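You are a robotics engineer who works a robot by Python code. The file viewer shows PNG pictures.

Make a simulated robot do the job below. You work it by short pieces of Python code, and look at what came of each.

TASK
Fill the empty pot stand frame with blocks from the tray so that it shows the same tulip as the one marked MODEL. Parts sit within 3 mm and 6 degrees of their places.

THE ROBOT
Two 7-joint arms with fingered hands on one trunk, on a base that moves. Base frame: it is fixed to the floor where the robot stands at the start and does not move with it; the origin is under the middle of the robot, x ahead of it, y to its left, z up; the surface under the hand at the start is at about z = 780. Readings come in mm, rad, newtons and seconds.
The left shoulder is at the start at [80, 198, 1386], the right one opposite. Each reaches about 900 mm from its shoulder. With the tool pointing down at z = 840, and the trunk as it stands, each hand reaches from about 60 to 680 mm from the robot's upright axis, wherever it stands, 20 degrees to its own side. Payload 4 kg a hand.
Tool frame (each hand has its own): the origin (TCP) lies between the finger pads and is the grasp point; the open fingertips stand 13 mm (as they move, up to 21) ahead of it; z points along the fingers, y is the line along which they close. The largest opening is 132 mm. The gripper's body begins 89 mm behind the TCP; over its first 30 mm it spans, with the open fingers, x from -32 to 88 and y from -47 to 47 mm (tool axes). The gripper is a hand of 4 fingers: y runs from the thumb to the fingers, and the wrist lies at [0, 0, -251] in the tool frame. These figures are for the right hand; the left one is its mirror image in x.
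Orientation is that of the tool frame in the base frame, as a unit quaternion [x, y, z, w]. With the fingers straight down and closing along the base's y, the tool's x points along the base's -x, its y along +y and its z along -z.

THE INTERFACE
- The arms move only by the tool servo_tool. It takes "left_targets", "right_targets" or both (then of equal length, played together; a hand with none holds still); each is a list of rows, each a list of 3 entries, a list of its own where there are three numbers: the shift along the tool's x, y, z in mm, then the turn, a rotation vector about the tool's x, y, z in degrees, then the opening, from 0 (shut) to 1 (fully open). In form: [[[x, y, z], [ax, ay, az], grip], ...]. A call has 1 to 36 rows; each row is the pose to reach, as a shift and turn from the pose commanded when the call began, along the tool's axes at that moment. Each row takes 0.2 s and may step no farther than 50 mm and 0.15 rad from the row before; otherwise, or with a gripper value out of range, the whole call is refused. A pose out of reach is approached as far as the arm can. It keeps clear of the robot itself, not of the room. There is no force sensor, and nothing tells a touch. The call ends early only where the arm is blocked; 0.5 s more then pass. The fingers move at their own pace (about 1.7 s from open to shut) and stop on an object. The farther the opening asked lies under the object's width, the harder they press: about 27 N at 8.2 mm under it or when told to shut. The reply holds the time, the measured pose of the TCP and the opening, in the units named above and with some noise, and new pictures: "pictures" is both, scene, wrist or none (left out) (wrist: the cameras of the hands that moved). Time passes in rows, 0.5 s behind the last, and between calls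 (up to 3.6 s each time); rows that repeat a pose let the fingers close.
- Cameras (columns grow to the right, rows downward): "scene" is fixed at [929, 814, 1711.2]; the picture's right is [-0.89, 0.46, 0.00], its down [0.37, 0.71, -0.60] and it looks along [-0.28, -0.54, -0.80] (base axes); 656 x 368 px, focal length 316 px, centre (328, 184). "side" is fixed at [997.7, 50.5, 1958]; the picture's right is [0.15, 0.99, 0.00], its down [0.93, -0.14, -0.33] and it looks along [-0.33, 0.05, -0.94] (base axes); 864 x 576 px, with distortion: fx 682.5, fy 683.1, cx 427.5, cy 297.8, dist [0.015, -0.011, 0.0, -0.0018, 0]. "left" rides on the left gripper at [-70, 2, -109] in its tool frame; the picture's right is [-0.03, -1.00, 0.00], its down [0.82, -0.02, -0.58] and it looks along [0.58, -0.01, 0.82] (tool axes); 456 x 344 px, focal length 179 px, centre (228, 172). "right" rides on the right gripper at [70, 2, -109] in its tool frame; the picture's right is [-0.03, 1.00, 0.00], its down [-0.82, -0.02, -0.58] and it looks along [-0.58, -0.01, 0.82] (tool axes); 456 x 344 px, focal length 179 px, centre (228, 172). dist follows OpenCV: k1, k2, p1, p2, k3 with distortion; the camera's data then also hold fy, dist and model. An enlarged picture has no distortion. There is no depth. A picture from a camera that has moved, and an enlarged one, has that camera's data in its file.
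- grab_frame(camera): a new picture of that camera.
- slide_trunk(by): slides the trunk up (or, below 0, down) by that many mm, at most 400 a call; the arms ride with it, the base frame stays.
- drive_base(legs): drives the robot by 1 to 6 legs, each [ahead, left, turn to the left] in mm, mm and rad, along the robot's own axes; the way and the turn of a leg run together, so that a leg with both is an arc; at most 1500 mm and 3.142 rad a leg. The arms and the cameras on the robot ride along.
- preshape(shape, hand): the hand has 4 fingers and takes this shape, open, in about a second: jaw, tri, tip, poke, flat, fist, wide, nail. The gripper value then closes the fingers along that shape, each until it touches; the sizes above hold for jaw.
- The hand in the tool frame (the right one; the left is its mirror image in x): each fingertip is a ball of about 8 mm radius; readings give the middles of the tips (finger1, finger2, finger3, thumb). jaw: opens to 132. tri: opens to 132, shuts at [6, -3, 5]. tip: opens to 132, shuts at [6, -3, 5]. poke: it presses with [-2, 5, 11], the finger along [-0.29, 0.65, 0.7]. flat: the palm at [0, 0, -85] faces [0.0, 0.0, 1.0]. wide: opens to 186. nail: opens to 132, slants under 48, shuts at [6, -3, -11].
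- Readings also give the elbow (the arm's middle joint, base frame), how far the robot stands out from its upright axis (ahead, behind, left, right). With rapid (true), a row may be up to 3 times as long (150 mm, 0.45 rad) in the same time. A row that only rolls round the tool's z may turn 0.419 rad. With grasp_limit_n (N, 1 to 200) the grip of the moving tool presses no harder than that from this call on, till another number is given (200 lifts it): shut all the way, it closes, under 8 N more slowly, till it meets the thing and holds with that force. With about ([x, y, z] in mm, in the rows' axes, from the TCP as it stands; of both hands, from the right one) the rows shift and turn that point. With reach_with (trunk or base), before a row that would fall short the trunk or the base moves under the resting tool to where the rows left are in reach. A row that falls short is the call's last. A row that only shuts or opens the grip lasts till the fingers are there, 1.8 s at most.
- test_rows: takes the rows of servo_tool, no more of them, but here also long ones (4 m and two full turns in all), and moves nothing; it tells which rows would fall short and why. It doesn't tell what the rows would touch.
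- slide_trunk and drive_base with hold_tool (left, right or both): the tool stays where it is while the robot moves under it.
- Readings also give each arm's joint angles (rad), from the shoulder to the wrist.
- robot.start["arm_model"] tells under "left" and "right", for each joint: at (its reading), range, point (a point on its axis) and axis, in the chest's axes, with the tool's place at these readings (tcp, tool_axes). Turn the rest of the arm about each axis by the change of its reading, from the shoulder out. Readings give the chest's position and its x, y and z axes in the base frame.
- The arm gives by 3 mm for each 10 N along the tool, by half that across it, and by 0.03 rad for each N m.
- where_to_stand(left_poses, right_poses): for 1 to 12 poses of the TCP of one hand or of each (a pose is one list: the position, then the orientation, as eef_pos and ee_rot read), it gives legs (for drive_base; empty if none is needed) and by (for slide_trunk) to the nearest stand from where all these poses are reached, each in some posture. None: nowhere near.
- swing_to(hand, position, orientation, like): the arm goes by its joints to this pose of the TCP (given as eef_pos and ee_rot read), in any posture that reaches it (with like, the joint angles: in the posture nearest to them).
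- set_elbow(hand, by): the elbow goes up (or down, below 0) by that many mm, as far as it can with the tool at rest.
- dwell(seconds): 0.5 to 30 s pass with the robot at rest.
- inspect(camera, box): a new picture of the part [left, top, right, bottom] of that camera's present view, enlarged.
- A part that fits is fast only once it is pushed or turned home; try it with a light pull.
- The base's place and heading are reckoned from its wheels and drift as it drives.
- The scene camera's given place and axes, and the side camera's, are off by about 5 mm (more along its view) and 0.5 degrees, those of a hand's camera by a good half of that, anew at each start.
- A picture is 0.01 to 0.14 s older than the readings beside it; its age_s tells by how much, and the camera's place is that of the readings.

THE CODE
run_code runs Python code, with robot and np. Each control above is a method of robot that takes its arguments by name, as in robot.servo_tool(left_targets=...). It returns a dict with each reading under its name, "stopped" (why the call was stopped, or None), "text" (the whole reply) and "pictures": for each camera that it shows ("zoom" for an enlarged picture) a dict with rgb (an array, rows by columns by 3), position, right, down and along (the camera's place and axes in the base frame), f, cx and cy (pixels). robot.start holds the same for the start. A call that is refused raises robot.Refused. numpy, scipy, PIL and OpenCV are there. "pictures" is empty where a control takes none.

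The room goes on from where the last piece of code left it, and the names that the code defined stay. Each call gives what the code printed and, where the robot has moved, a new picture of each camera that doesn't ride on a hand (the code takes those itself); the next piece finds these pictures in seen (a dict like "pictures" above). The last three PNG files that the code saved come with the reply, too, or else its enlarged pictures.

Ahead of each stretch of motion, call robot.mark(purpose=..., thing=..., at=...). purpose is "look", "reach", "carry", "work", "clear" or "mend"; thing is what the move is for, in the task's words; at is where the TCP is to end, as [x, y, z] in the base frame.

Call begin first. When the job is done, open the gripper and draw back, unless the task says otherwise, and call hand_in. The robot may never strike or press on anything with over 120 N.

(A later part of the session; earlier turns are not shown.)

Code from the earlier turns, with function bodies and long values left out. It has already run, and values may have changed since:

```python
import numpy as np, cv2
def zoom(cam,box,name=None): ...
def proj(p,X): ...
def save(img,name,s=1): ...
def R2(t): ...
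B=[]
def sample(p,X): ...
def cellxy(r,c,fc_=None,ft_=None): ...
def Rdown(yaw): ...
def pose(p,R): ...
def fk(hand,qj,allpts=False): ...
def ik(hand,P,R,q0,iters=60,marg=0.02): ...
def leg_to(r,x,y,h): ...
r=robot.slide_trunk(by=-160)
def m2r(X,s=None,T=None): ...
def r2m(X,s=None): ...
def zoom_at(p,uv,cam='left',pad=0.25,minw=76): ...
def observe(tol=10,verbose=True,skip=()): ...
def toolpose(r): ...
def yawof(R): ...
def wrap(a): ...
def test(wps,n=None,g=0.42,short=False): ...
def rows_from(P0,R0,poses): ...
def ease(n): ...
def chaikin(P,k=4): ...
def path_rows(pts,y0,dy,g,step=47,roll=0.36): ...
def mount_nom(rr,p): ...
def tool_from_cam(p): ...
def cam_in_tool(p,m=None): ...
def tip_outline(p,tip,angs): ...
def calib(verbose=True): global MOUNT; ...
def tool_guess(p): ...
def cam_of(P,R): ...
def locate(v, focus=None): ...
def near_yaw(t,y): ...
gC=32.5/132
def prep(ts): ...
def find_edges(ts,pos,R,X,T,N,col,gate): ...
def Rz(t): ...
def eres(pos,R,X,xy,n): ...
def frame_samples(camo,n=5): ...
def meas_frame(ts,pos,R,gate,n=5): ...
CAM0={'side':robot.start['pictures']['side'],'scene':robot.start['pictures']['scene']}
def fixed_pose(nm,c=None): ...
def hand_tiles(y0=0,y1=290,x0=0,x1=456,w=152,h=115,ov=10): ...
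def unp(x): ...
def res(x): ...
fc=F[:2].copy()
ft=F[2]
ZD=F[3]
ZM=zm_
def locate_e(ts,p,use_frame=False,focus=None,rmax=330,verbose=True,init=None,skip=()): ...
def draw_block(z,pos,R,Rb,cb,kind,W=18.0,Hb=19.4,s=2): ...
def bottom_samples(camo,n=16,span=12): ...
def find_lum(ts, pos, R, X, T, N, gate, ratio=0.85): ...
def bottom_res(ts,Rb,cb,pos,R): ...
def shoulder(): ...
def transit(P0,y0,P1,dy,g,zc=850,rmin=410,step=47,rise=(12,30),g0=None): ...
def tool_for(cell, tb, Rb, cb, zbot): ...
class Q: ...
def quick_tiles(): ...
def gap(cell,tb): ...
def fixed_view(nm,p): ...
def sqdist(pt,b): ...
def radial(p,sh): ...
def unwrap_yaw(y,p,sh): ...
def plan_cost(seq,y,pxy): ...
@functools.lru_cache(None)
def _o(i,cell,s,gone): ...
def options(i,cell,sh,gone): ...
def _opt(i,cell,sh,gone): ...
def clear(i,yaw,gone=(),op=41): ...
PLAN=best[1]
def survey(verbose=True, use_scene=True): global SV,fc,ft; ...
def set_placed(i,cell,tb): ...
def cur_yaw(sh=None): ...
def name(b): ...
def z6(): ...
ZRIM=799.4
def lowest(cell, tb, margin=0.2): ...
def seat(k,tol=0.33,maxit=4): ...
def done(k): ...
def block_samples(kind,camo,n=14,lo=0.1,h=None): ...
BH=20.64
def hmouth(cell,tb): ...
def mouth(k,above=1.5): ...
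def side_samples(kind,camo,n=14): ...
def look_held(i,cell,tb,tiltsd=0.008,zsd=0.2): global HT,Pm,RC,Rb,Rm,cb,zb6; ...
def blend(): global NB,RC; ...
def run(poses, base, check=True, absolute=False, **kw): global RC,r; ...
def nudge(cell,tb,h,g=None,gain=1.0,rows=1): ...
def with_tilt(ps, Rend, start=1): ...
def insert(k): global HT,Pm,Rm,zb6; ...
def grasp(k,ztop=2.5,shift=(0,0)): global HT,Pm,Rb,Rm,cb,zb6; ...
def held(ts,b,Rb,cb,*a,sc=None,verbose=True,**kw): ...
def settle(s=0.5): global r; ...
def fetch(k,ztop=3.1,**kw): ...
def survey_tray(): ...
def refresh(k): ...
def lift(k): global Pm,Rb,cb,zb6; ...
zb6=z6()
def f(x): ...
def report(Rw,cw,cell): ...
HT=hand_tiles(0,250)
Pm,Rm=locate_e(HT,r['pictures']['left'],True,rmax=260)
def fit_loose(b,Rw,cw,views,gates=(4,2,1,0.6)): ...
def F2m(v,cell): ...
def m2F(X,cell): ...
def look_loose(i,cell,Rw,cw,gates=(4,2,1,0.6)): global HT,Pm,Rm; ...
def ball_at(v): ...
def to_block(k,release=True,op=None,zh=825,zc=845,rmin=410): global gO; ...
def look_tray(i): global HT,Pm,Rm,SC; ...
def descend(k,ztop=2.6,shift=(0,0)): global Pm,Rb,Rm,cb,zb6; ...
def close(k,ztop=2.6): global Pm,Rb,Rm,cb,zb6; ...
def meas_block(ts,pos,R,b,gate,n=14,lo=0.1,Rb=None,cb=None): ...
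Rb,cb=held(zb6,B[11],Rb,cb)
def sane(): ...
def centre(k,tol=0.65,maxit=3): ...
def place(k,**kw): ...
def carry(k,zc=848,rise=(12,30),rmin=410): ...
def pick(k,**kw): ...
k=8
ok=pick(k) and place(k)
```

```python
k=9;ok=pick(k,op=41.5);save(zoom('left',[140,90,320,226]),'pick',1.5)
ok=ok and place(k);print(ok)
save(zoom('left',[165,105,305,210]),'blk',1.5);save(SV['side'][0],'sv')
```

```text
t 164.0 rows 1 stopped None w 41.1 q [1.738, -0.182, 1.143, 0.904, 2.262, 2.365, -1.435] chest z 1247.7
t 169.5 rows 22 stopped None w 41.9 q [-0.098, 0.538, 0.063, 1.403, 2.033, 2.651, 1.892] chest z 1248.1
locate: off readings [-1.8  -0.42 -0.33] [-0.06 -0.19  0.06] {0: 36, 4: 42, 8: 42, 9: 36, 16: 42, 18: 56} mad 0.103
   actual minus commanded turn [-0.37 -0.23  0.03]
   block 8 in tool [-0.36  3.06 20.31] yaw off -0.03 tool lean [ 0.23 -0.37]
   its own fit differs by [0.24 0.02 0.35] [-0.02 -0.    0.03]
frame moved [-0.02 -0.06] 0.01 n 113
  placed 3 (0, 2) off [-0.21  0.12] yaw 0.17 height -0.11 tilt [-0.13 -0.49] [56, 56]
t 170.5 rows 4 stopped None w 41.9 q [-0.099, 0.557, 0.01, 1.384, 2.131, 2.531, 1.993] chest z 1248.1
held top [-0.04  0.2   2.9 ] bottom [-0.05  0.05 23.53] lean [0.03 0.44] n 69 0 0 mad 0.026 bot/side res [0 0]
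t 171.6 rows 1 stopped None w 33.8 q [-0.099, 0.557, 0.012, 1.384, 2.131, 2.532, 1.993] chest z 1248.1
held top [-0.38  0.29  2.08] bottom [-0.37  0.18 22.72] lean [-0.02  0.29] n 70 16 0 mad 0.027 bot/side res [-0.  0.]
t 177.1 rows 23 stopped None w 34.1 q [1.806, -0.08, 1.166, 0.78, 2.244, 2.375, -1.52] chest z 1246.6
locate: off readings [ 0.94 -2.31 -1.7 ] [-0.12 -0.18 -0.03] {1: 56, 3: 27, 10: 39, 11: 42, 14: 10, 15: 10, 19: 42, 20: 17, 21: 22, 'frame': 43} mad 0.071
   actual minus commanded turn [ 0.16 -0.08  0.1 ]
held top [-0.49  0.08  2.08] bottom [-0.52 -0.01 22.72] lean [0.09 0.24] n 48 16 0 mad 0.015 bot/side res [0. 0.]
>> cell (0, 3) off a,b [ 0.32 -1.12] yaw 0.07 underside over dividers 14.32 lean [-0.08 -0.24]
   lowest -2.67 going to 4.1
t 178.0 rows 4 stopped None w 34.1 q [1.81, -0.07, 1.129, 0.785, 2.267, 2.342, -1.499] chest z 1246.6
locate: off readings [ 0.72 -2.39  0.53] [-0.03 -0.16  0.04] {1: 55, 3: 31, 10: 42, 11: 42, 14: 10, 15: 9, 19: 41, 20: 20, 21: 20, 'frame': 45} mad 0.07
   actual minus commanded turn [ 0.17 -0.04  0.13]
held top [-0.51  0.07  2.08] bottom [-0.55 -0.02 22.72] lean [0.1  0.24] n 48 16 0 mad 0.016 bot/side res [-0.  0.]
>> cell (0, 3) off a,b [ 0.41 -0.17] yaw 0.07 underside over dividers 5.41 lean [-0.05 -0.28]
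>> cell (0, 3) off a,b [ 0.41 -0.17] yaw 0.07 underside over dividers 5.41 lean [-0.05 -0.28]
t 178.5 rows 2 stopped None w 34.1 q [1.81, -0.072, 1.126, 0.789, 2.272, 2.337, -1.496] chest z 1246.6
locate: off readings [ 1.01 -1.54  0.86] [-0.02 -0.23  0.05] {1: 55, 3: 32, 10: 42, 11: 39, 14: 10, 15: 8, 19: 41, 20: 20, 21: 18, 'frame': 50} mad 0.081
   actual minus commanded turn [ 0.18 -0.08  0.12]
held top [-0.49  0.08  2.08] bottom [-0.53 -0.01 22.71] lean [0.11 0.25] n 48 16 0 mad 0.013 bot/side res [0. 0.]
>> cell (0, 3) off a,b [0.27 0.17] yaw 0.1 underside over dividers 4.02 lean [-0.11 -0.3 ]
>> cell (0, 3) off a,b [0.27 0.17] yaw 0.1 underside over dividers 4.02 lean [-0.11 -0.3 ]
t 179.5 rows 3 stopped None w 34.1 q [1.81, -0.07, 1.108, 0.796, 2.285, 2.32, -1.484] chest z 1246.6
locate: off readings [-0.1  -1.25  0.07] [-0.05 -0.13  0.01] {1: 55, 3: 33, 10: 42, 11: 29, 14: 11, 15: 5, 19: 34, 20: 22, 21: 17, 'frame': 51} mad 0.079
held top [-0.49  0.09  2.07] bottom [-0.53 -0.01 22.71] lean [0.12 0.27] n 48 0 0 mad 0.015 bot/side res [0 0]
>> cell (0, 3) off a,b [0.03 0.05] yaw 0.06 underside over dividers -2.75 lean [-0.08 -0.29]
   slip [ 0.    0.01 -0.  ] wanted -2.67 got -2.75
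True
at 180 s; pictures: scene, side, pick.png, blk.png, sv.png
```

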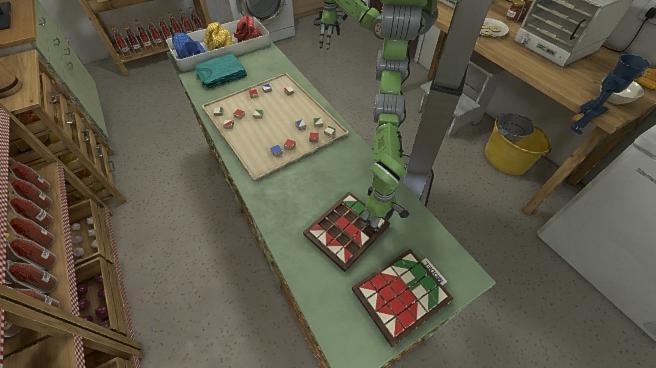

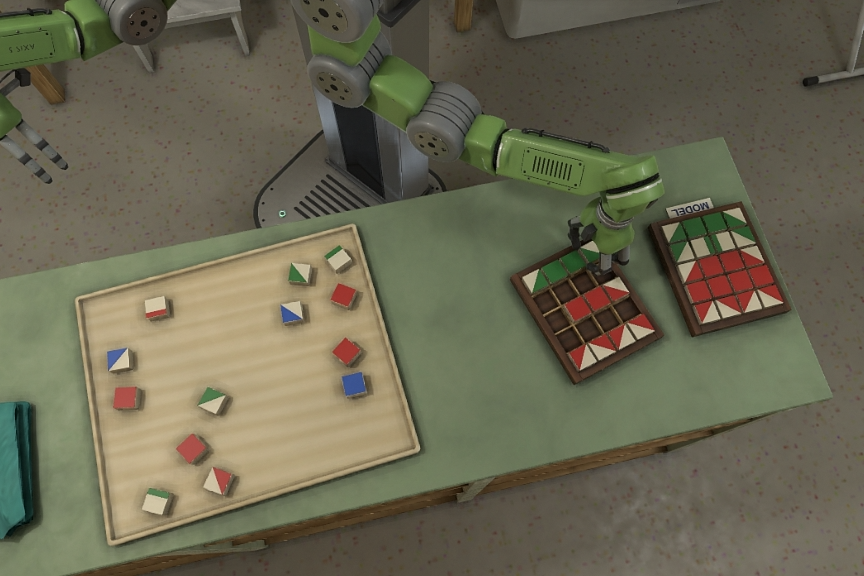

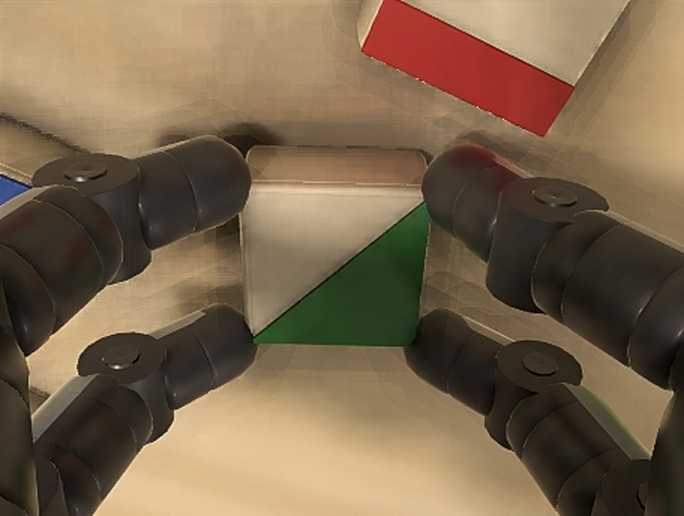

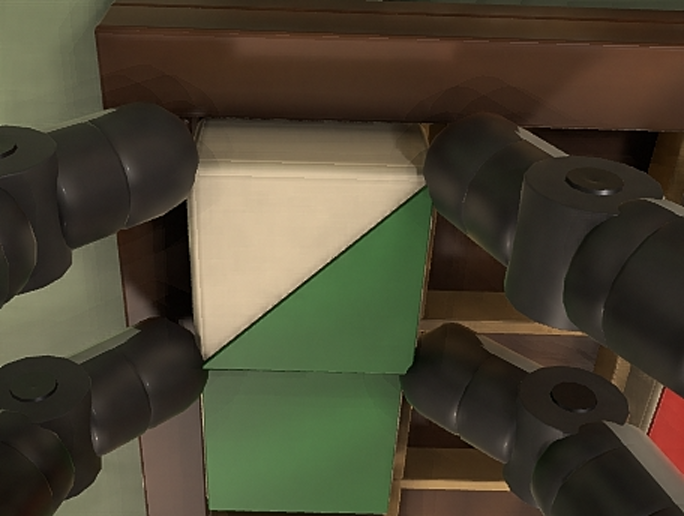

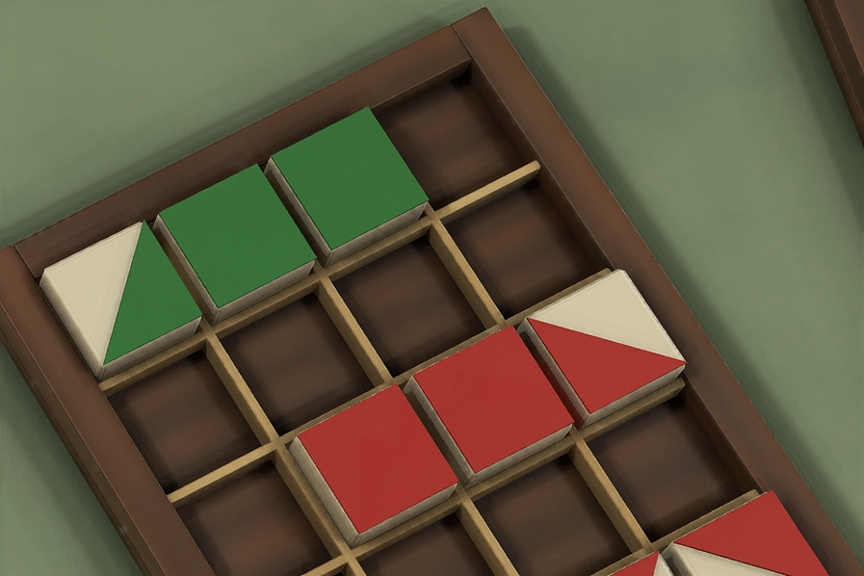

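```python
def lowest(cell,tb,margin=0.15):
    Pt,Rt=tool_for(cell,tb,Rb,cb,ZD);h=-8.5
    for sx in (-1,1):
        for sy in (-1,1):
            X=Pt+Rt@np.array([18.3*sx,24.3*sy,4.8])
            for b in B:
                if b['where']!='frame': continue
                d=np.linalg.norm(np.maximum(np.abs(R2(-b['t'])@(X[:2]-b['c']))-16.4,0))
                if d<9.6: h=max(h,ZM-2.2+np.sqrt(9.6**2-d*d)+margin-X[2])
            q=np.abs(R2(-ft)@(X[:2]-fc))
            for d,z in ((max(0,min(98.25-q[0],78.3-q[1])),ZRIM),(0,ZD)):
                if d<8: h=max(h,z+np.sqrt(64-d*d)+margin-X[2])
    return h
k=10;ok=pick(k);print(ok)
if ok:
    carry(k)
    if sane(): mouth(k);ok=centre(k,tol=0.55);print(ok)
save(r['pictures']['left'],'l',1.5);save(zoom('left',[165,105,305,210]),'blk',1.5);save(SV['side'][0],'sv')
```

```text
t 180.8 rows 1 stopped None w 45.2 q [1.81, -0.072, 1.108, 0.796, 2.285, 2.32, -1.484] chest z 1246.6
t 186.7 rows 24 stopped None w 45.8 q [-0.021, 1.002, -0.033, 0.689, 2.463, 2.028, 1.653] chest z 1247.4
locate: off readings [-1.38  0.56  1.34] [-0.23 -0.07  0.12] {9: 42, 13: 56, 16: 41, 22: 30} mad 0.075
   actual minus commanded turn [-0.33 -0.06  0.11]
   block 13 in tool [ 0.85  2.2  22.38] yaw off -0.11 tool lean [ 0.06 -0.33]
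   its own fit differs by [ 0.21 -0.03  0.39] [-0.01  0.03 -0.16]
frame moved [-0.02 -0.07] 0.02 n 106
  placed 8 (0, 3) off [ 0.32 -0.41] yaw 0.01 height -0.16 tilt [-0.22 -0.77] [42, 42]
t 187.7 rows 4 stopped None w 45.8 q [-0.024, 1.063, -0.099, 0.6, 2.531, 1.895, 1.724] chest z 1247.4
held top [ 0.65 -0.15  2.51] bottom [ 0.63 -0.26 23.15] lean [0.07 0.31] n 96 0 0 mad 0.016 bot/side res [0 0]
t 189.0 rows 1 stopped None w 34.6 q [-0.024, 1.063, -0.099, 0.602, 2.531, 1.897, 1.724] chest z 1247.4
held top [ 0.82 -0.37  1.24] bottom [ 0.85 -0.23 21.88] lean [-0.1  -0.39] n 95 16 0 mad 0.015 bot/side res [-0.01  0.  ]
True
t 195.1 rows 24 stopped None w 34.4 q [1.681, 0.564, 0.424, 0.845, 2.295, 2.306, 0.257] chest z 1248.7
locate: off readings [-1.22 -2.73 -0.25] [-0.09 -0.29 -0.02] {7: 27, 10: 19, 14: 56, 15: 56, 19: 16, 20: 8, 21: 42, 26: 42, 27: 40, 30: 31, 42: 24, 43: 39, 'frame': 59} mad 0.089
   actual minus commanded turn [-0.11 -0.37 -0.11]
held top [ 1.5  -0.36  1.58] bottom [ 1.53 -0.24 22.22] lean [-0.09 -0.33] n 83 16 0 mad 0.014 bot/side res [0. 0.]
>> cell (3, 3) off a,b [ 1.16 -1.26] yaw -0.26 underside over dividers 14.29 lean [-0.3   0.17]
   lowest 0.38 going to 4.1
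t 196.4 rows 4 stopped None w 34.4 q [1.682, 0.562, 0.401, 0.848, 2.318, 2.271, 0.279] chest z 1248.7
locate: off readings [ 0.02 -2.76 -1.47] [-0.09 -0.21  0.04] {7: 33, 10: 8, 14: 56, 15: 54, 19: 26, 20: 8, 21: 42, 26: 42, 27: 27, 30: 22, 39: 21, 42: 27, 43: 43, 'frame': 60} mad 0.09
   actual minus commanded turn [-0.11 -0.33 -0.13]
held top [ 1.52 -0.32  1.58] bottom [ 1.62 -0.2  22.22] lean [-0.27 -0.31] n 76 16 0 mad 0.012 bot/side res [-0.  0.]
>> cell (3, 3) off a,b [ 0.05 -1.34] yaw -0.17 underside over dividers 3.95 lean [-0.47  0.14]
>> cell (3, 3) off a,b [ 0.05 -1.34] yaw -0.17 underside over dividers 3.95 lean [-0.47  0.14]
t 197.3 rows 2 stopped None w 34.4 q [1.684, 0.565, 0.396, 0.846, 2.321, 2.265, 0.281] chest z 1248.7
locate: off readings [-1.72 -2.77 -1.13] [ 0.01 -0.18  0.06] {7: 34, 10: 8, 14: 56, 15: 53, 19: 26, 20: 6, 21: 42, 26: 42, 27: 29, 30: 23, 39: 21, 42: 26, 43: 42, 'frame': 60} mad 0.089
   actual minus commanded turn [-0.11 -0.29 -0.11]
held top [ 1.71 -0.35  1.55] bottom [ 1.82 -0.25 22.19] lean [-0.29 -0.27] n 74 16 0 mad 0.016 bot/side res [-0.01  0.  ]
>> cell (3, 3) off a,b [ 0.09 -0.2 ] yaw -0.62 underside over dividers 3.09 lean [-0.48  0.11]
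True
at 197 s; pictures: scene, side, l.png, blk.png, sv.png
```

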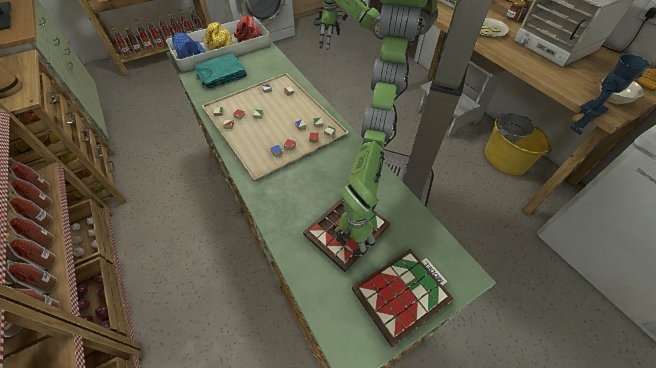

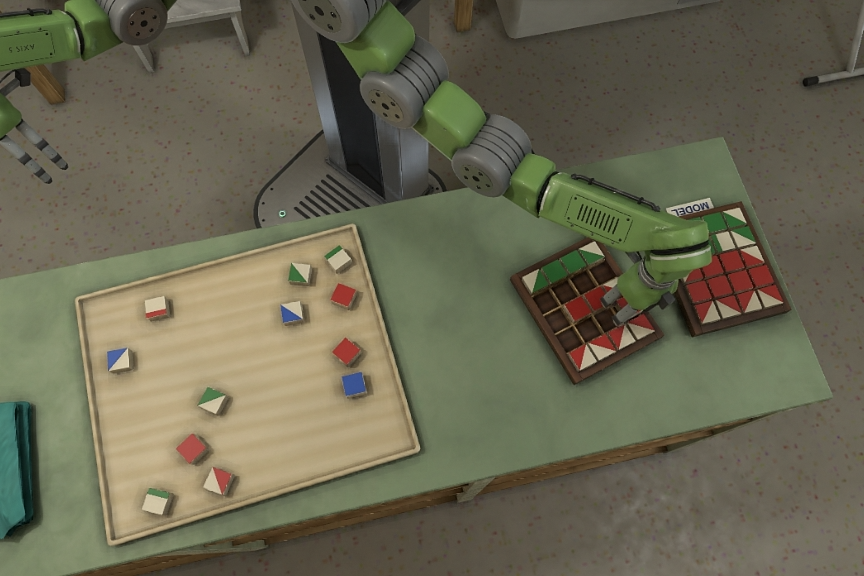

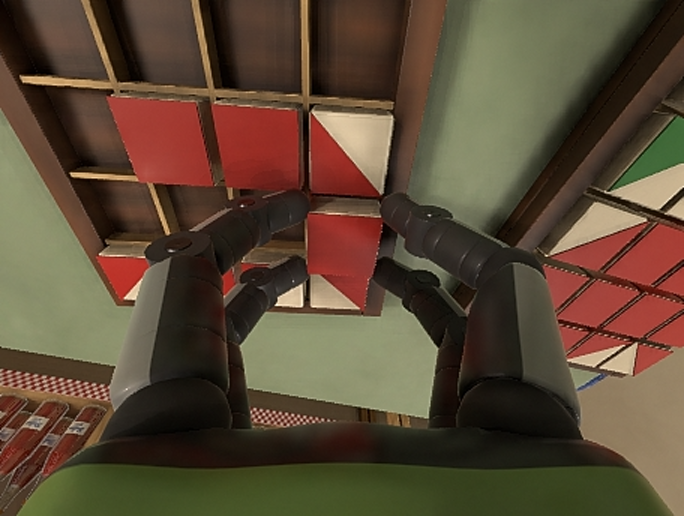

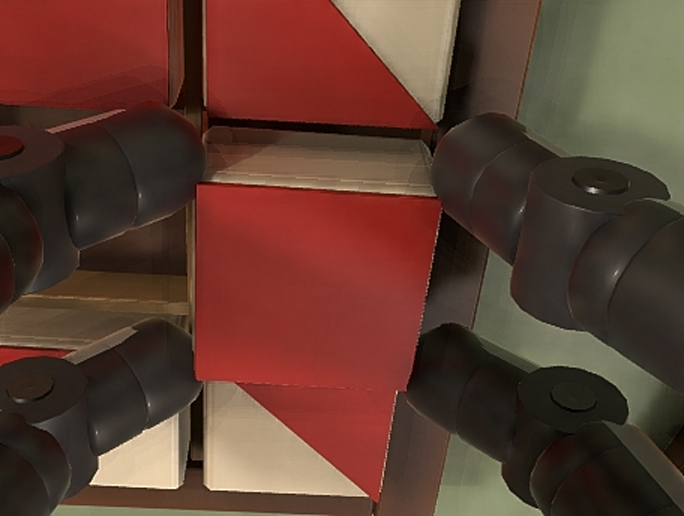

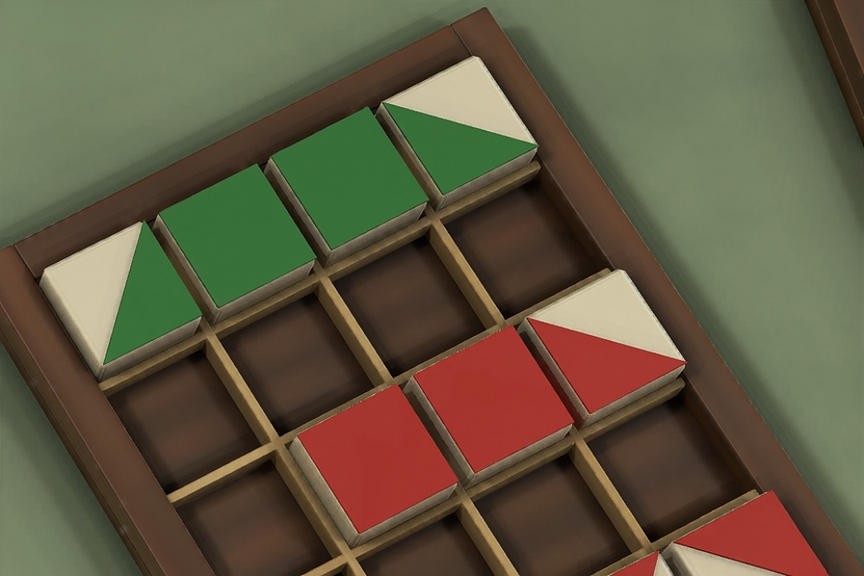

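```python
def sink(k):
    i,cell,yg,yp,tb,c=PLAN[k];lo=lowest(cell,tb);ps=nudge(cell,tb,lo-0.2,gain=0.7)
    run(ps+ps,(Pm,Rm));e,ey,h=look_held(i,cell,tb);print('   lowest',round(lo,2));return e,ey,h-lo
e,ey,dh=sink(k);save(zoom('left',[165,105,305,210]),'blk',1.5)
```

```text
t 198.2 rows 2 stopped None w 34.9 q [1.686, 0.576, 0.386, 0.84, 2.327, 2.258, 0.298] chest z 1248.6
locate: off readings [-1.34 -2.12 -0.41] [-0.03 -0.32  0.08] {7: 38, 10: 10, 14: 56, 15: 47, 19: 26, 20: 7, 21: 42, 26: 41, 27: 35, 30: 23, 39: 17, 42: 24, 43: 48, 'frame': 42} mad 0.091
   actual minus commanded turn [-0.19 -0.17  0.14]
held top [ 1.77 -0.43  1.47] bottom [ 1.72 -0.33 22.11] lean [ 0.14 -0.28] n 73 16 0 mad 0.019 bot/side res [-0.02  0.  ]
>> cell (3, 3) off a,b [-0.16  0.45] yaw 0.35 underside over dividers 2.3 lean [0.08 0.18]
   lowest 0.34
at 198 s; pictures: scene, side, blk.png
```

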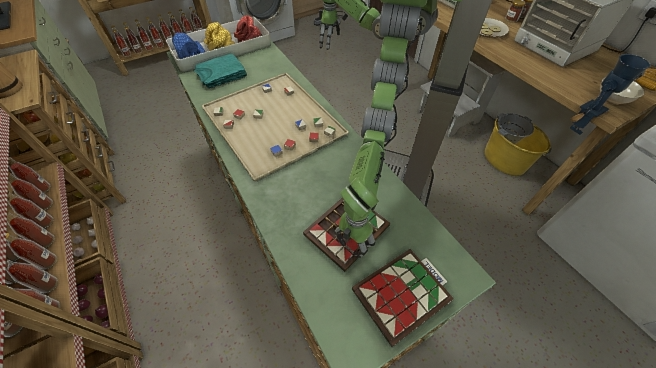

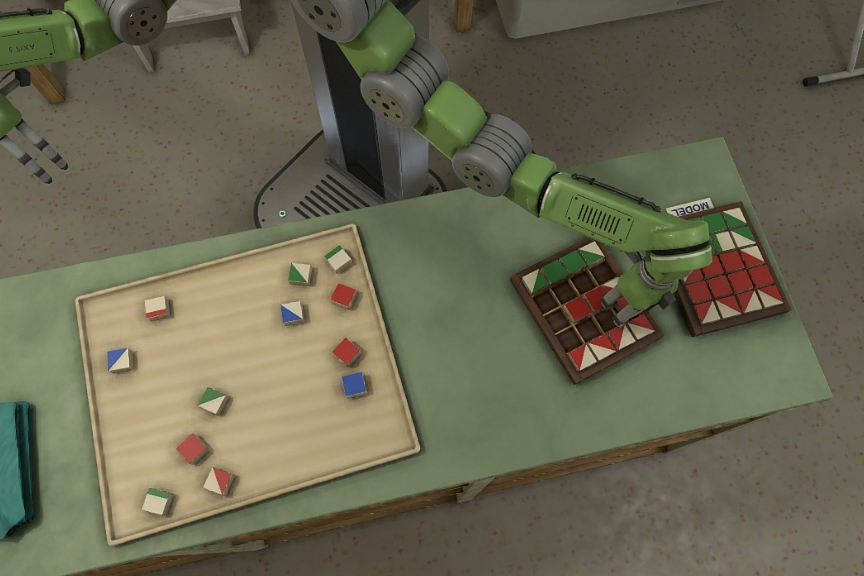

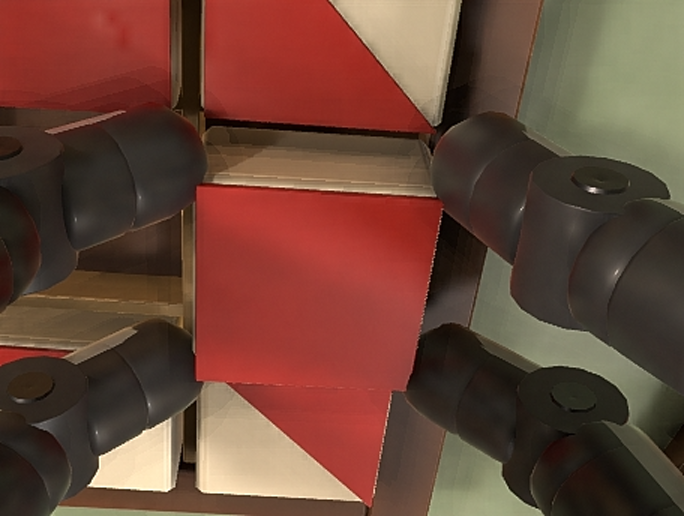

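```python
i,cell,yg,yp,tb,c=PLAN[k]
print([m2F(Pm+Rm@np.array(t),cell) for t in r['left_fingertips']],r['left_eef_pos'],m2r(Pm))
X=np.r_[cellxy(*cell),810];ims=[]
for nm,w,h in (('side',84,56),('scene',60,34)):
    u=proj(fixed_view(nm,CAM0[nm]),X);z=zoom(nm,[int(u[0]-w/2),int(u[1]-h/2),int(u[0]+w/2),int(u[1]+h/2)]);save(z,nm,1 if nm=='side' else 1.3)
save(zoom('left',[170,110,246,167]),'blk',2)
```

```text
[array([-18.7 , -22.34,  19.8 ]), array([ 16.98, -22.93,  20.13]), array([15.43, 24.56, 19.91]), array([-20.69,  24.02,  19.38])] [664.9, 460.1, 821.6] [663.55 457.72 821.77]
at 198 s; pictures: side.png, scene.png, blk.png
```

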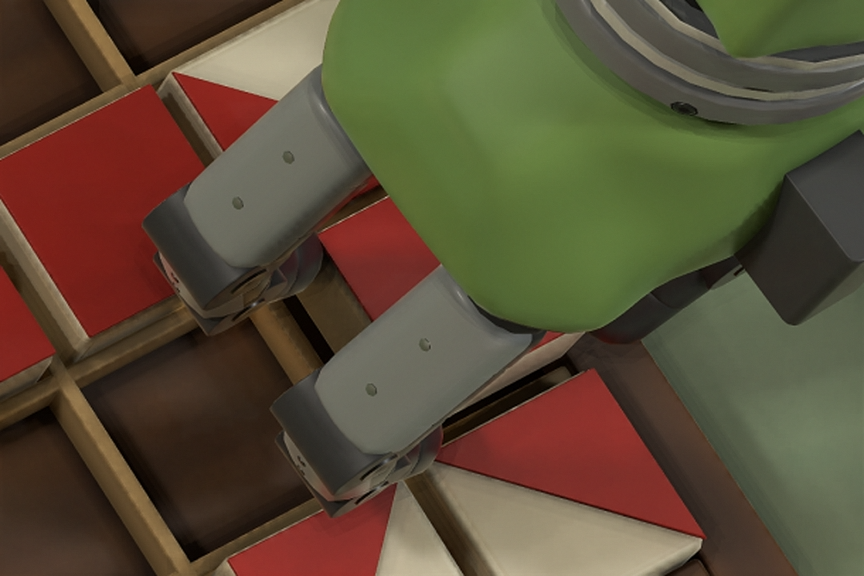

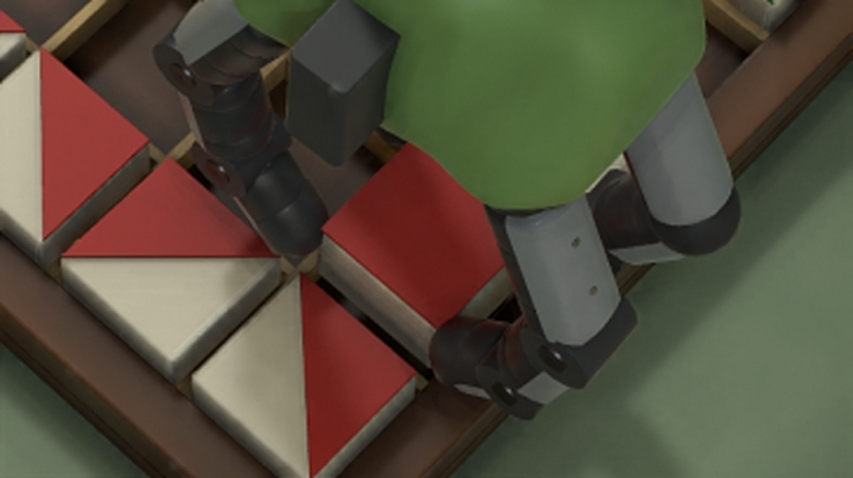

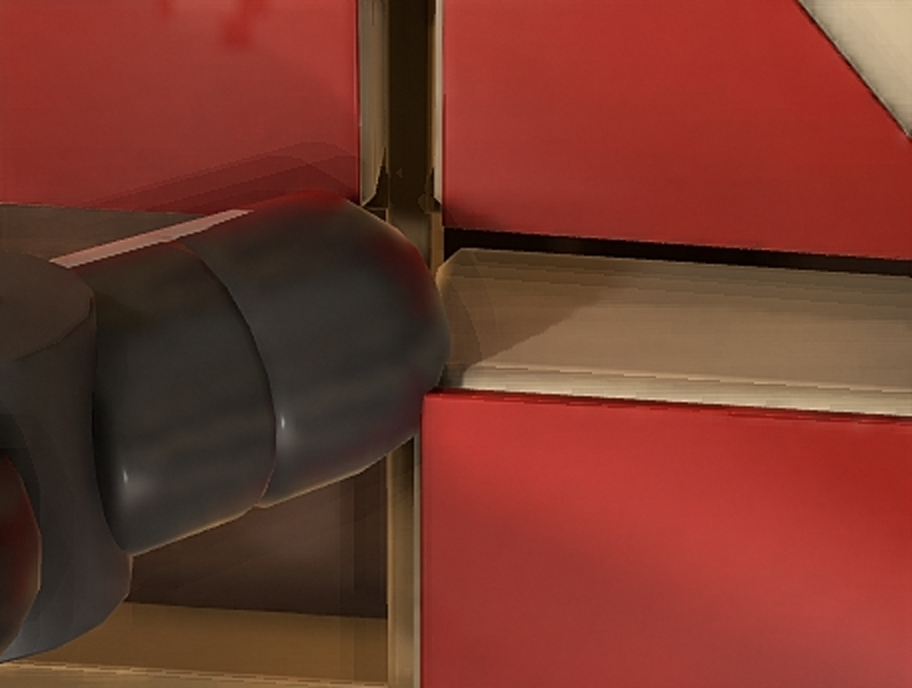

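```python
ps=nudge(cell,tb,1.2,gain=1.1);run(ps+ps+ps,(Pm,Rm));e,ey,h=look_held(i,cell,tb);print(lowest(cell,tb));save(zoom('left',[165,105,305,210]),'blk',1.5)
```

```text
t 199.1 rows 3 stopped None w 34.5 q [1.684, 0.579, 0.384, 0.833, 2.327, 2.258, 0.291] chest z 1248.6
locate: off readings [-0.72 -3.18 -0.88] [-0.13 -0.27  0.04] {7: 37, 10: 8, 14: 56, 15: 50, 19: 26, 20: 7, 21: 42, 26: 41, 27: 37, 30: 22, 39: 20, 42: 26, 43: 47, 'frame': 45} mad 0.099
   actual minus commanded turn [-0.38 -0.04  0.06]
held top [ 1.85 -0.43  1.35] bottom [ 1.74 -0.33 21.99] lean [ 0.32 -0.28] n 73 16 0 mad 0.022 bot/side res [-0.02  0.  ]
>> cell (3, 3) off a,b [-0.17 -0.06] yaw -0.03 underside over dividers 2.11 lean [0.44 0.35]
0.8499122983000689
at 199 s; pictures: scene, side, blk.png
```

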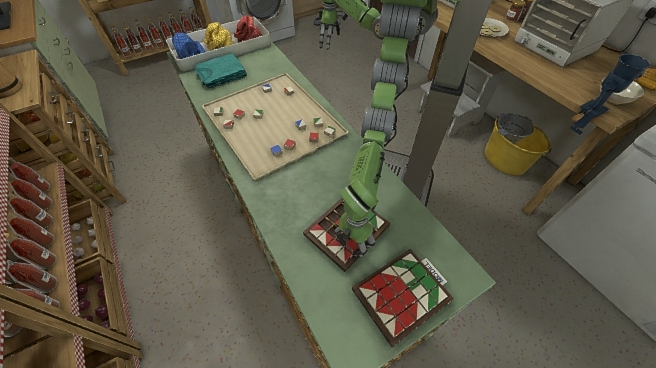

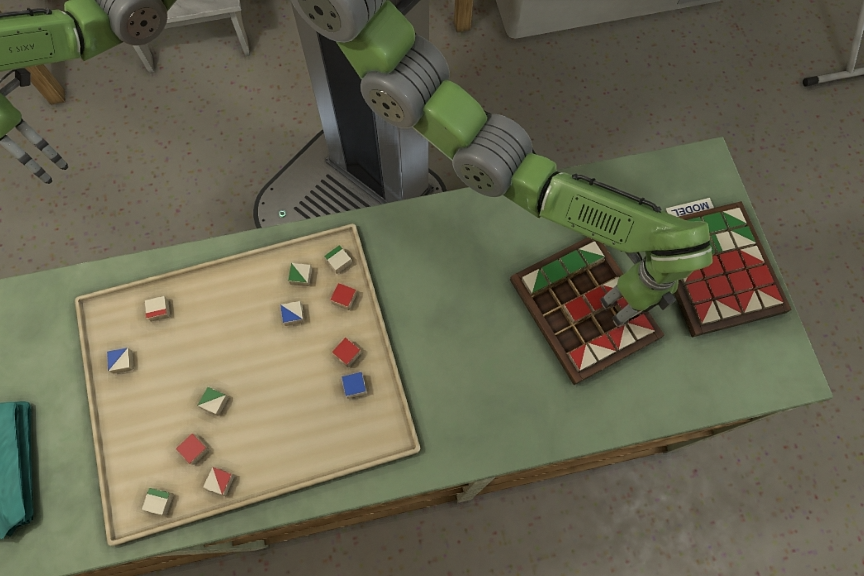

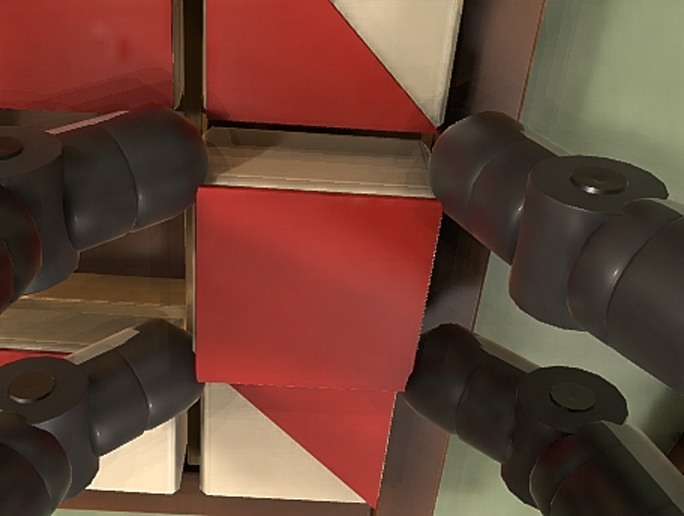

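```python
ps=[(Pm+[0,0,2.3],Rm,gC)];run(ps*3,(Pm,Rm));e,ey,h=look_held(i,cell,tb);save(zoom('left',[165,105,305,210]),'blk',1.5)
```

```text
t 200.2 rows 3 stopped None w 34.7 q [1.684, 0.574, 0.389, 0.838, 2.323, 2.264, 0.288] chest z 1248.6
locate: off readings [-0.67 -3.01 -0.98] [-0.15 -0.27  0.04] {7: 34, 10: 8, 14: 56, 15: 53, 19: 26, 20: 6, 21: 42, 26: 41, 27: 37, 30: 22, 39: 19, 42: 26, 43: 49, 'frame': 45} mad 0.089
   actual minus commanded turn [-0.28 -0.05  0.01]
held top [ 1.76 -0.27  1.26] bottom [ 1.63 -0.18 21.9 ] lean [ 0.35 -0.25] n 74 16 0 mad 0.02 bot/side res [-0.01  0.  ]
>> cell (3, 3) off a,b [-0.33 -0.39] yaw -0.28 underside over dividers 2.55 lean [0.43 0.26]
at 200 s; pictures: scene, side, blk.png
```

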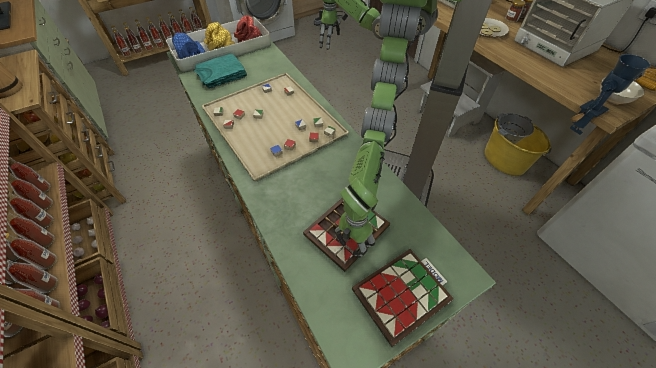

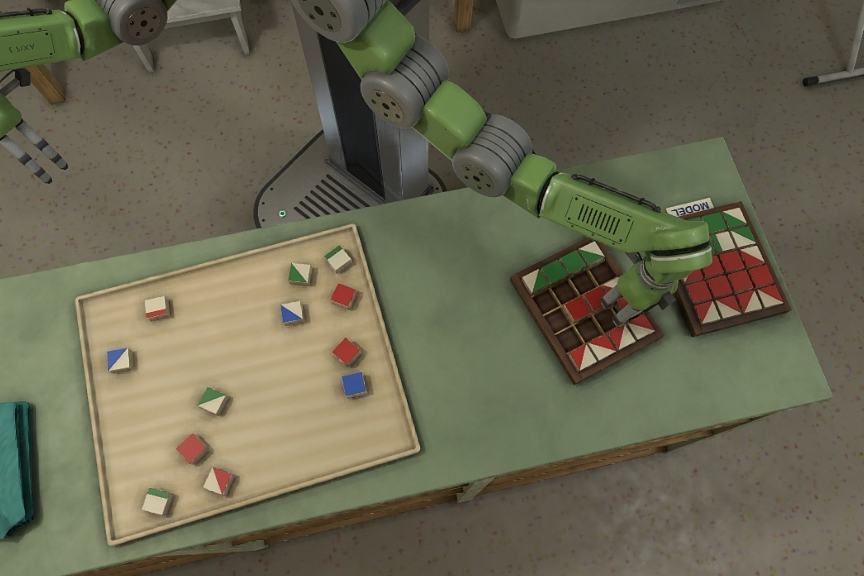

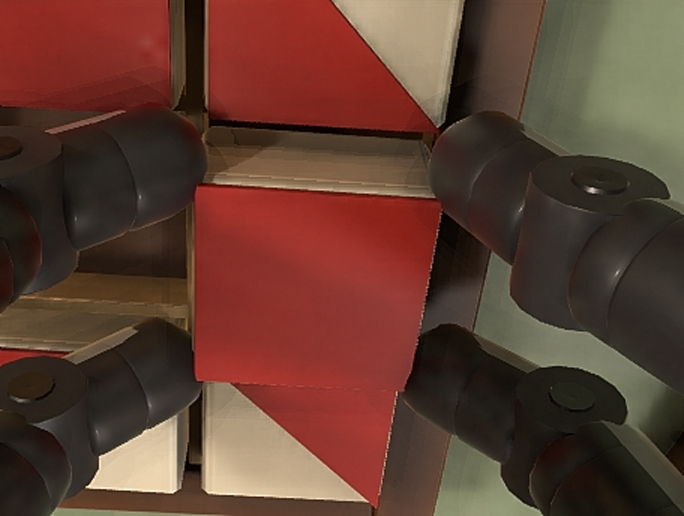

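```python
def let_go(k,op=44):
    global HT,Pm,Rm
    i,cell,yg,yp,tb,c=PLAN[k]
    robot.mark(purpose='clear',thing='block set in the pot stand frame',at=[float(a) for a in m2r(Pm+[0,0,30])])
    run([(Pm,Rm,op/132)],(Pm,Rm))
    HT=hand_tiles(0,250);Pm,Rm=locate_e(HT,r['pictures']['left'],True,rmax=260);ph,Rh_=cam_of(Pm,Rm)
    z=prep([zoom('left',[180,105,290,188])]);save(z[0],'drop',1.6)
    Rw,cw=fit_loose(B[i],Rz(tb),np.r_[cellxy(*cell),ZM],[(z,ph,Rh_)],(3,1.5,0.7))
    d=m2F(cw,cell)-[0,0,ZM-ZD];tl=np.degrees(Rz(-ft)@Rw[:,2])[:2];print('   lies at',d,'lean',tl);return abs(d[2])<1.2 and np.abs(tl).max()<2.5
print(let_go(k))
```

```text
t 201.5 rows 1 stopped None w 42.7 q [1.684, 0.572, 0.389, 0.838, 2.323, 2.264, 0.288] chest z 1248.6
locate: off readings [-0.72 -3.   -0.9 ] [-0.16 -0.3   0.03] {7: 28, 10: 5, 14: 56, 15: 52, 19: 36, 21: 42, 26: 41, 27: 35, 30: 22, 39: 15, 42: 20, 43: 46, 'frame': 46} mad 0.106
[89] mad 0.01570307536348319
   lies at [0.16 3.54 3.63] lean [-0.21 15.38]
False
at 201 s; pictures: scene, side, drop.png
```

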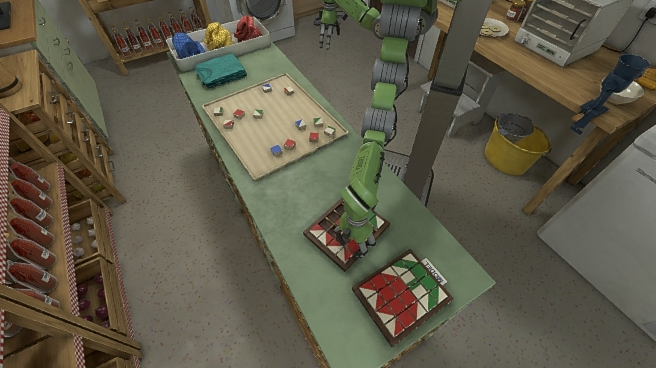

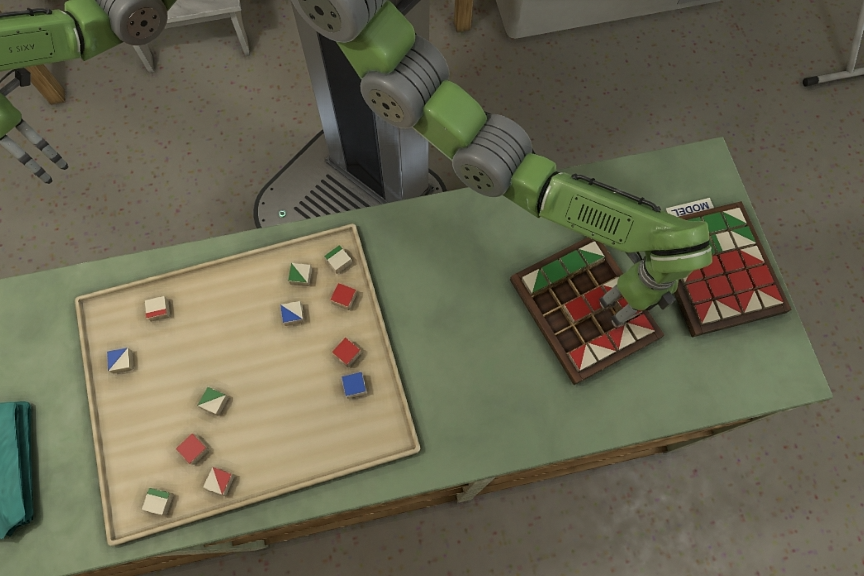

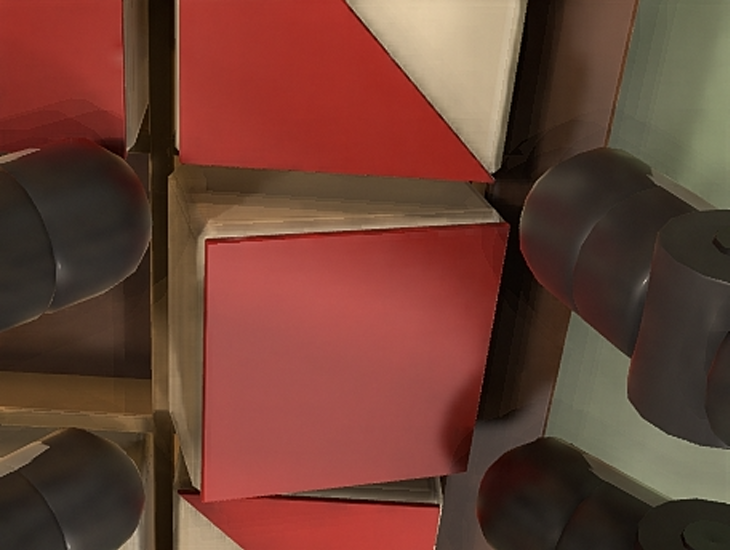

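```python
def press_home(k,Rw,cw,op=None,tip=None):
    # block wedged with one side high: roll it a little toward level with one tip near its high edge, then press it down
    global Pm,Rm
    i,cell,yg,yp,tb,c=PLAN[k];op=op or 44;n=Rz(-ft)@Rw[:,2];th0=np.arccos(n[2]);u=n[:2]/np.linalg.norm(n[:2])   # u points to the low side
    top=m2F(cw,cell);ext=18*np.abs(u).sum();s_=3*np.abs(u).sum()**2
    E=top-BH*n-ext*np.r_[u*np.cos(th0),-np.sin(th0)]
    def ball(E,th,pre=0): return E+s_*np.r_[u*np.cos(th),-np.sin(th)]+(BH+8-pre)*np.r_[u*np.sin(th),np.cos(th)]
    Ef=np.r_[-u*(ext+0.2),-9.5];E1=np.r_[E[:2]+0.5*u,E[2]-0.5];t1=min(th0,np.radians(8.5))
    pts=[ball(E,th0,-1.5),ball(E,th0,0.8),ball(E1,t1,1.3),ball((E1*0.6+Ef*0.4),t1,0.3),ball(E1*0.2+Ef*0.8,t1*0.35,0),ball(Ef,0,-0.3)]
    now=[(np.array([18.2*sx,(op/2+8)*sy,4.8])) for sx in (-1,1) for sy in (-1,1)]
    if tip is None: tip=min(now,key=lambda t:np.linalg.norm((m2F(Pm+Rm@t,cell)-pts[0])[:2])+(15 if (Rz(-ft)@Rm@[0,np.sign(t[1]),0])[:2]@u>0.3 else 0))
    p0=m2F(Pm+Rm@tip,cell);zt_=max(top[2]+ext*np.sin(th0)+9.5,pts[0][2])
    pts=[np.r_[p0[:2]+0.05*(pts[0]-p0)[:2],zt_-1],np.r_[p0[:2]+0.7*(pts[0]-p0)[:2],zt_+0.5]]+pts;print(tip,np.array(pts))
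    G=[F2m(p,cell)-Rm@tip for p in pts]
    robot.mark(purpose='mend',thing=name(B[i])+' wedged in its cell',at=[float(a) for a in m2r(G[-1])])
    run([(g,Rm,op/132) for g in G],(Pm,Rm),check=False)
def lies(k,Rw=None,cw=None,gates=(3,1.5,0.7)):
    global HT,Pm,Rm
    i,cell,yg,yp,tb,c=PLAN[k];HT=hand_tiles(0,250);Pm,Rm=locate_e(HT,r['pictures']['left'],True,rmax=260);ph,Rh_=cam_of(Pm,Rm);X=np.r_[cellxy(*cell),ZM]
    Q=(X-ph)@Rh_;u=Q[:2]/Q[2]*179.1+[228,172];z=prep([zoom('left',[int(u[0]-55),int(u[1]-42),int(u[0]+55),int(u[1]+41)])]);vs=[(z,ph,Rh_)]
    for nm,w,h in (('side',108,72),('scene',72,41)):
        u=proj(fixed_view(nm,CAM0[nm]),X);vs.append((prep([zoom(nm,[int(u[0]-w/2),int(u[1]-h/2),int(u[0]+w/2),int(u[1]+h/2)])]),*fixed_pose(nm)))
    Rw,cw=fit_loose(B[i],Rz(tb) if Rw is None else Rw,X if cw is None else cw,vs[:1],gates)
    d=m2F(cw,cell)-[0,0,ZM-ZD];tl=np.degrees(Rz(-ft)@Rw[:,2])[:2];print('   lies at',d,'lean',tl)
    save(draw_block(z[0],ph,Rh_,Rw,cw,B[i]['kind'],Hb=20.3),'drop');save(vs[2][0][0],'cv');return (abs(d[2])<1.2 and np.abs(tl).max()<2.5),Rw,cw
ok,Rw,cw=lies(k)
press_home(k,Rw,cw);ok,Rw,cw=lies(k);print(ok)
```

```text
locate: off readings [-0.72 -3.01 -0.9 ] [-0.16 -0.3   0.03] {7: 28, 10: 5, 14: 56, 15: 52, 19: 36, 21: 42, 26: 41, 27: 36, 30: 22, 39: 15, 42: 20, 43: 45, 'frame': 45} mad 0.105
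[90] mad 0.019688713556517707
   lies at [0.15 3.54 3.64] lean [-0.17 15.37]
[18.2 30.   4.8] [[ 16.48 -28.36  28.13]
 [  5.4  -14.77  29.63]
 [  0.28  -8.49  27.96]
 [  0.29  -9.11  25.74]
 [  0.32 -11.96  25.83]
 [  0.24 -11.56  23.32]
 [  0.19 -13.98  20.69]
 [  0.17 -15.33  19.44]]
t 203.5 rows 8 stopped None w 44.4 q [1.728, 0.531, 0.435, 0.866, 2.309, 2.304, 0.218] chest z 1248.1
locate: off readings [ 0.21 -2.96 -0.12] [-0.1  -0.27  0.1 ] {3: 14, 7: 27, 8: 17, 14: 56, 15: 35, 19: 36, 20: 6, 21: 35, 26: 21, 27: 47, 30: 42, 31: 17, 34: 21, 43: 23, 'frame': 51} mad 0.082
[76] mad 0.014895329351217335
   lies at [-0.38  3.68  3.65] lean [ 0.08 15.91]
False
at 204 s; pictures: scene, side, drop.png, cv.png
```

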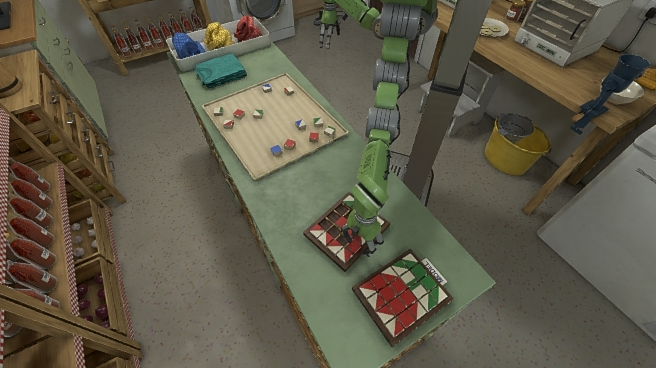

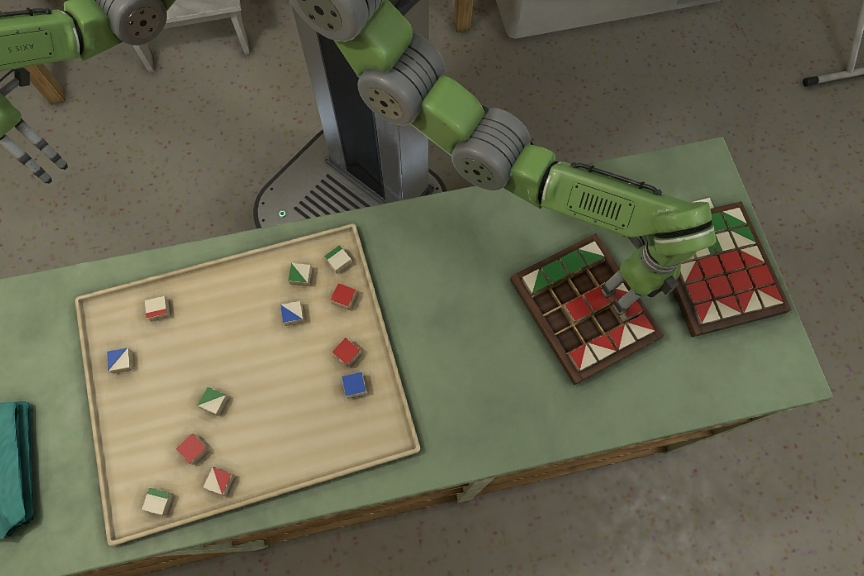

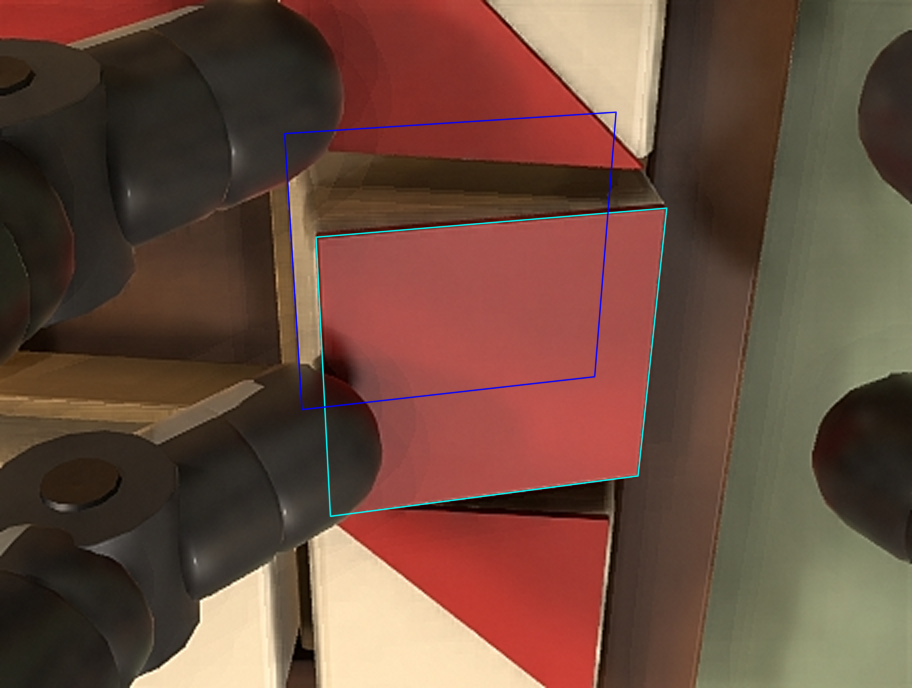

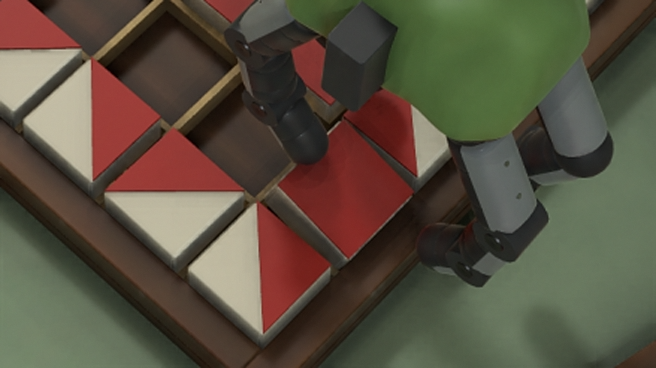

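```python
print([m2F(Pm+Rm@np.array(t),cell) for t in r['left_fingertips']],r['left_fingertips'],m2F(Pm+Rm@[18.2,30,4.8],cell));report(Rw,cw,cell)
survey(True)
```

```text
[array([-35.11, -16.95,  26.87]), array([  0.95, -13.41,  28.87]), array([-1.56, 44.22, 26.59]), array([-37.79,  41.79,  26.89])] [[-18.0, 29.7, 4.8], [18.2, 27.7, 3.2], [18.1, -30.0, 5.1], [-18.2, -29.1, 4.4]] [  1.07 -15.72  27.28]
turn in frame axes [-16.12   0.09   0.08]
top [17.59 20.82  9.15]
top [ 17.64 -13.76  19.14]
top [-18.41  20.78   9.21]
top [-18.36 -13.8   19.2 ]
bottom [ 17.56  15.27 -10.07]
bottom [ 17.61 -19.32  -0.07]
bottom [-18.44  15.23 -10.  ]
bottom [-18.38 -19.35  -0.01]
frame moved [-0.09  0.14] 0.05 n 86
  placed 1 (0, 1) off [-0.01  0.24] yaw -0.04 height -0.36 tilt [-0.49 -0.8 ] [56, 6]
  placed 3 (0, 2) off [-0.16  0.02] yaw 0.11 height -3.01 tilt [-0.32 -0.51] [56, 3]
  placed 7 (4, 0) off [-0.35  0.4 ] yaw 0.02 height -0.24 tilt [-1.19  1.38] [42, 42]
  placed 8 (0, 3) off [ 0.42 -0.5 ] yaw -0.04 height -1.56 tilt [-1.18 -0.23] [42, 0]
  placed 10 (4, 2) off [0.26 0.15] yaw -0.99 height -0.24 tilt [-1.17  1.14] [42, 42]
  placed 11 (0, 0) off [-0.47  0.36] yaw -0.33 height -0.49 tilt [ 0.56 -0.31] [42, 31]
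  placed 14 (2, 1) off [ 0.1 -0.1] yaw 0.04 height -0.14 tilt [-0.19 -0.02] [56, 35]
  placed 15 (2, 2) off [ 0.33 -0.1 ] yaw -0.09 height -0.49 tilt [ 0.34 -0.94] [47, 5]
  placed 19 (4, 3) off [ 0.35 -0.01] yaw -0.16 height -0.22 tilt [-0.22  1.01] [42, 42]
  placed 20 (4, 1) off [-0.02 -0.4 ] yaw -0.08 height -0.13 tilt [-0.75  0.87] [42, 42]
  placed 21 (2, 3) off [0.2  0.34] yaw 0.43 height -0.43 tilt [ 0.72 -0.67] [21, 20]
at 204 s; pictures: 1364_zoom.png, 1365_zoom.png, 1366_zoom.png
```

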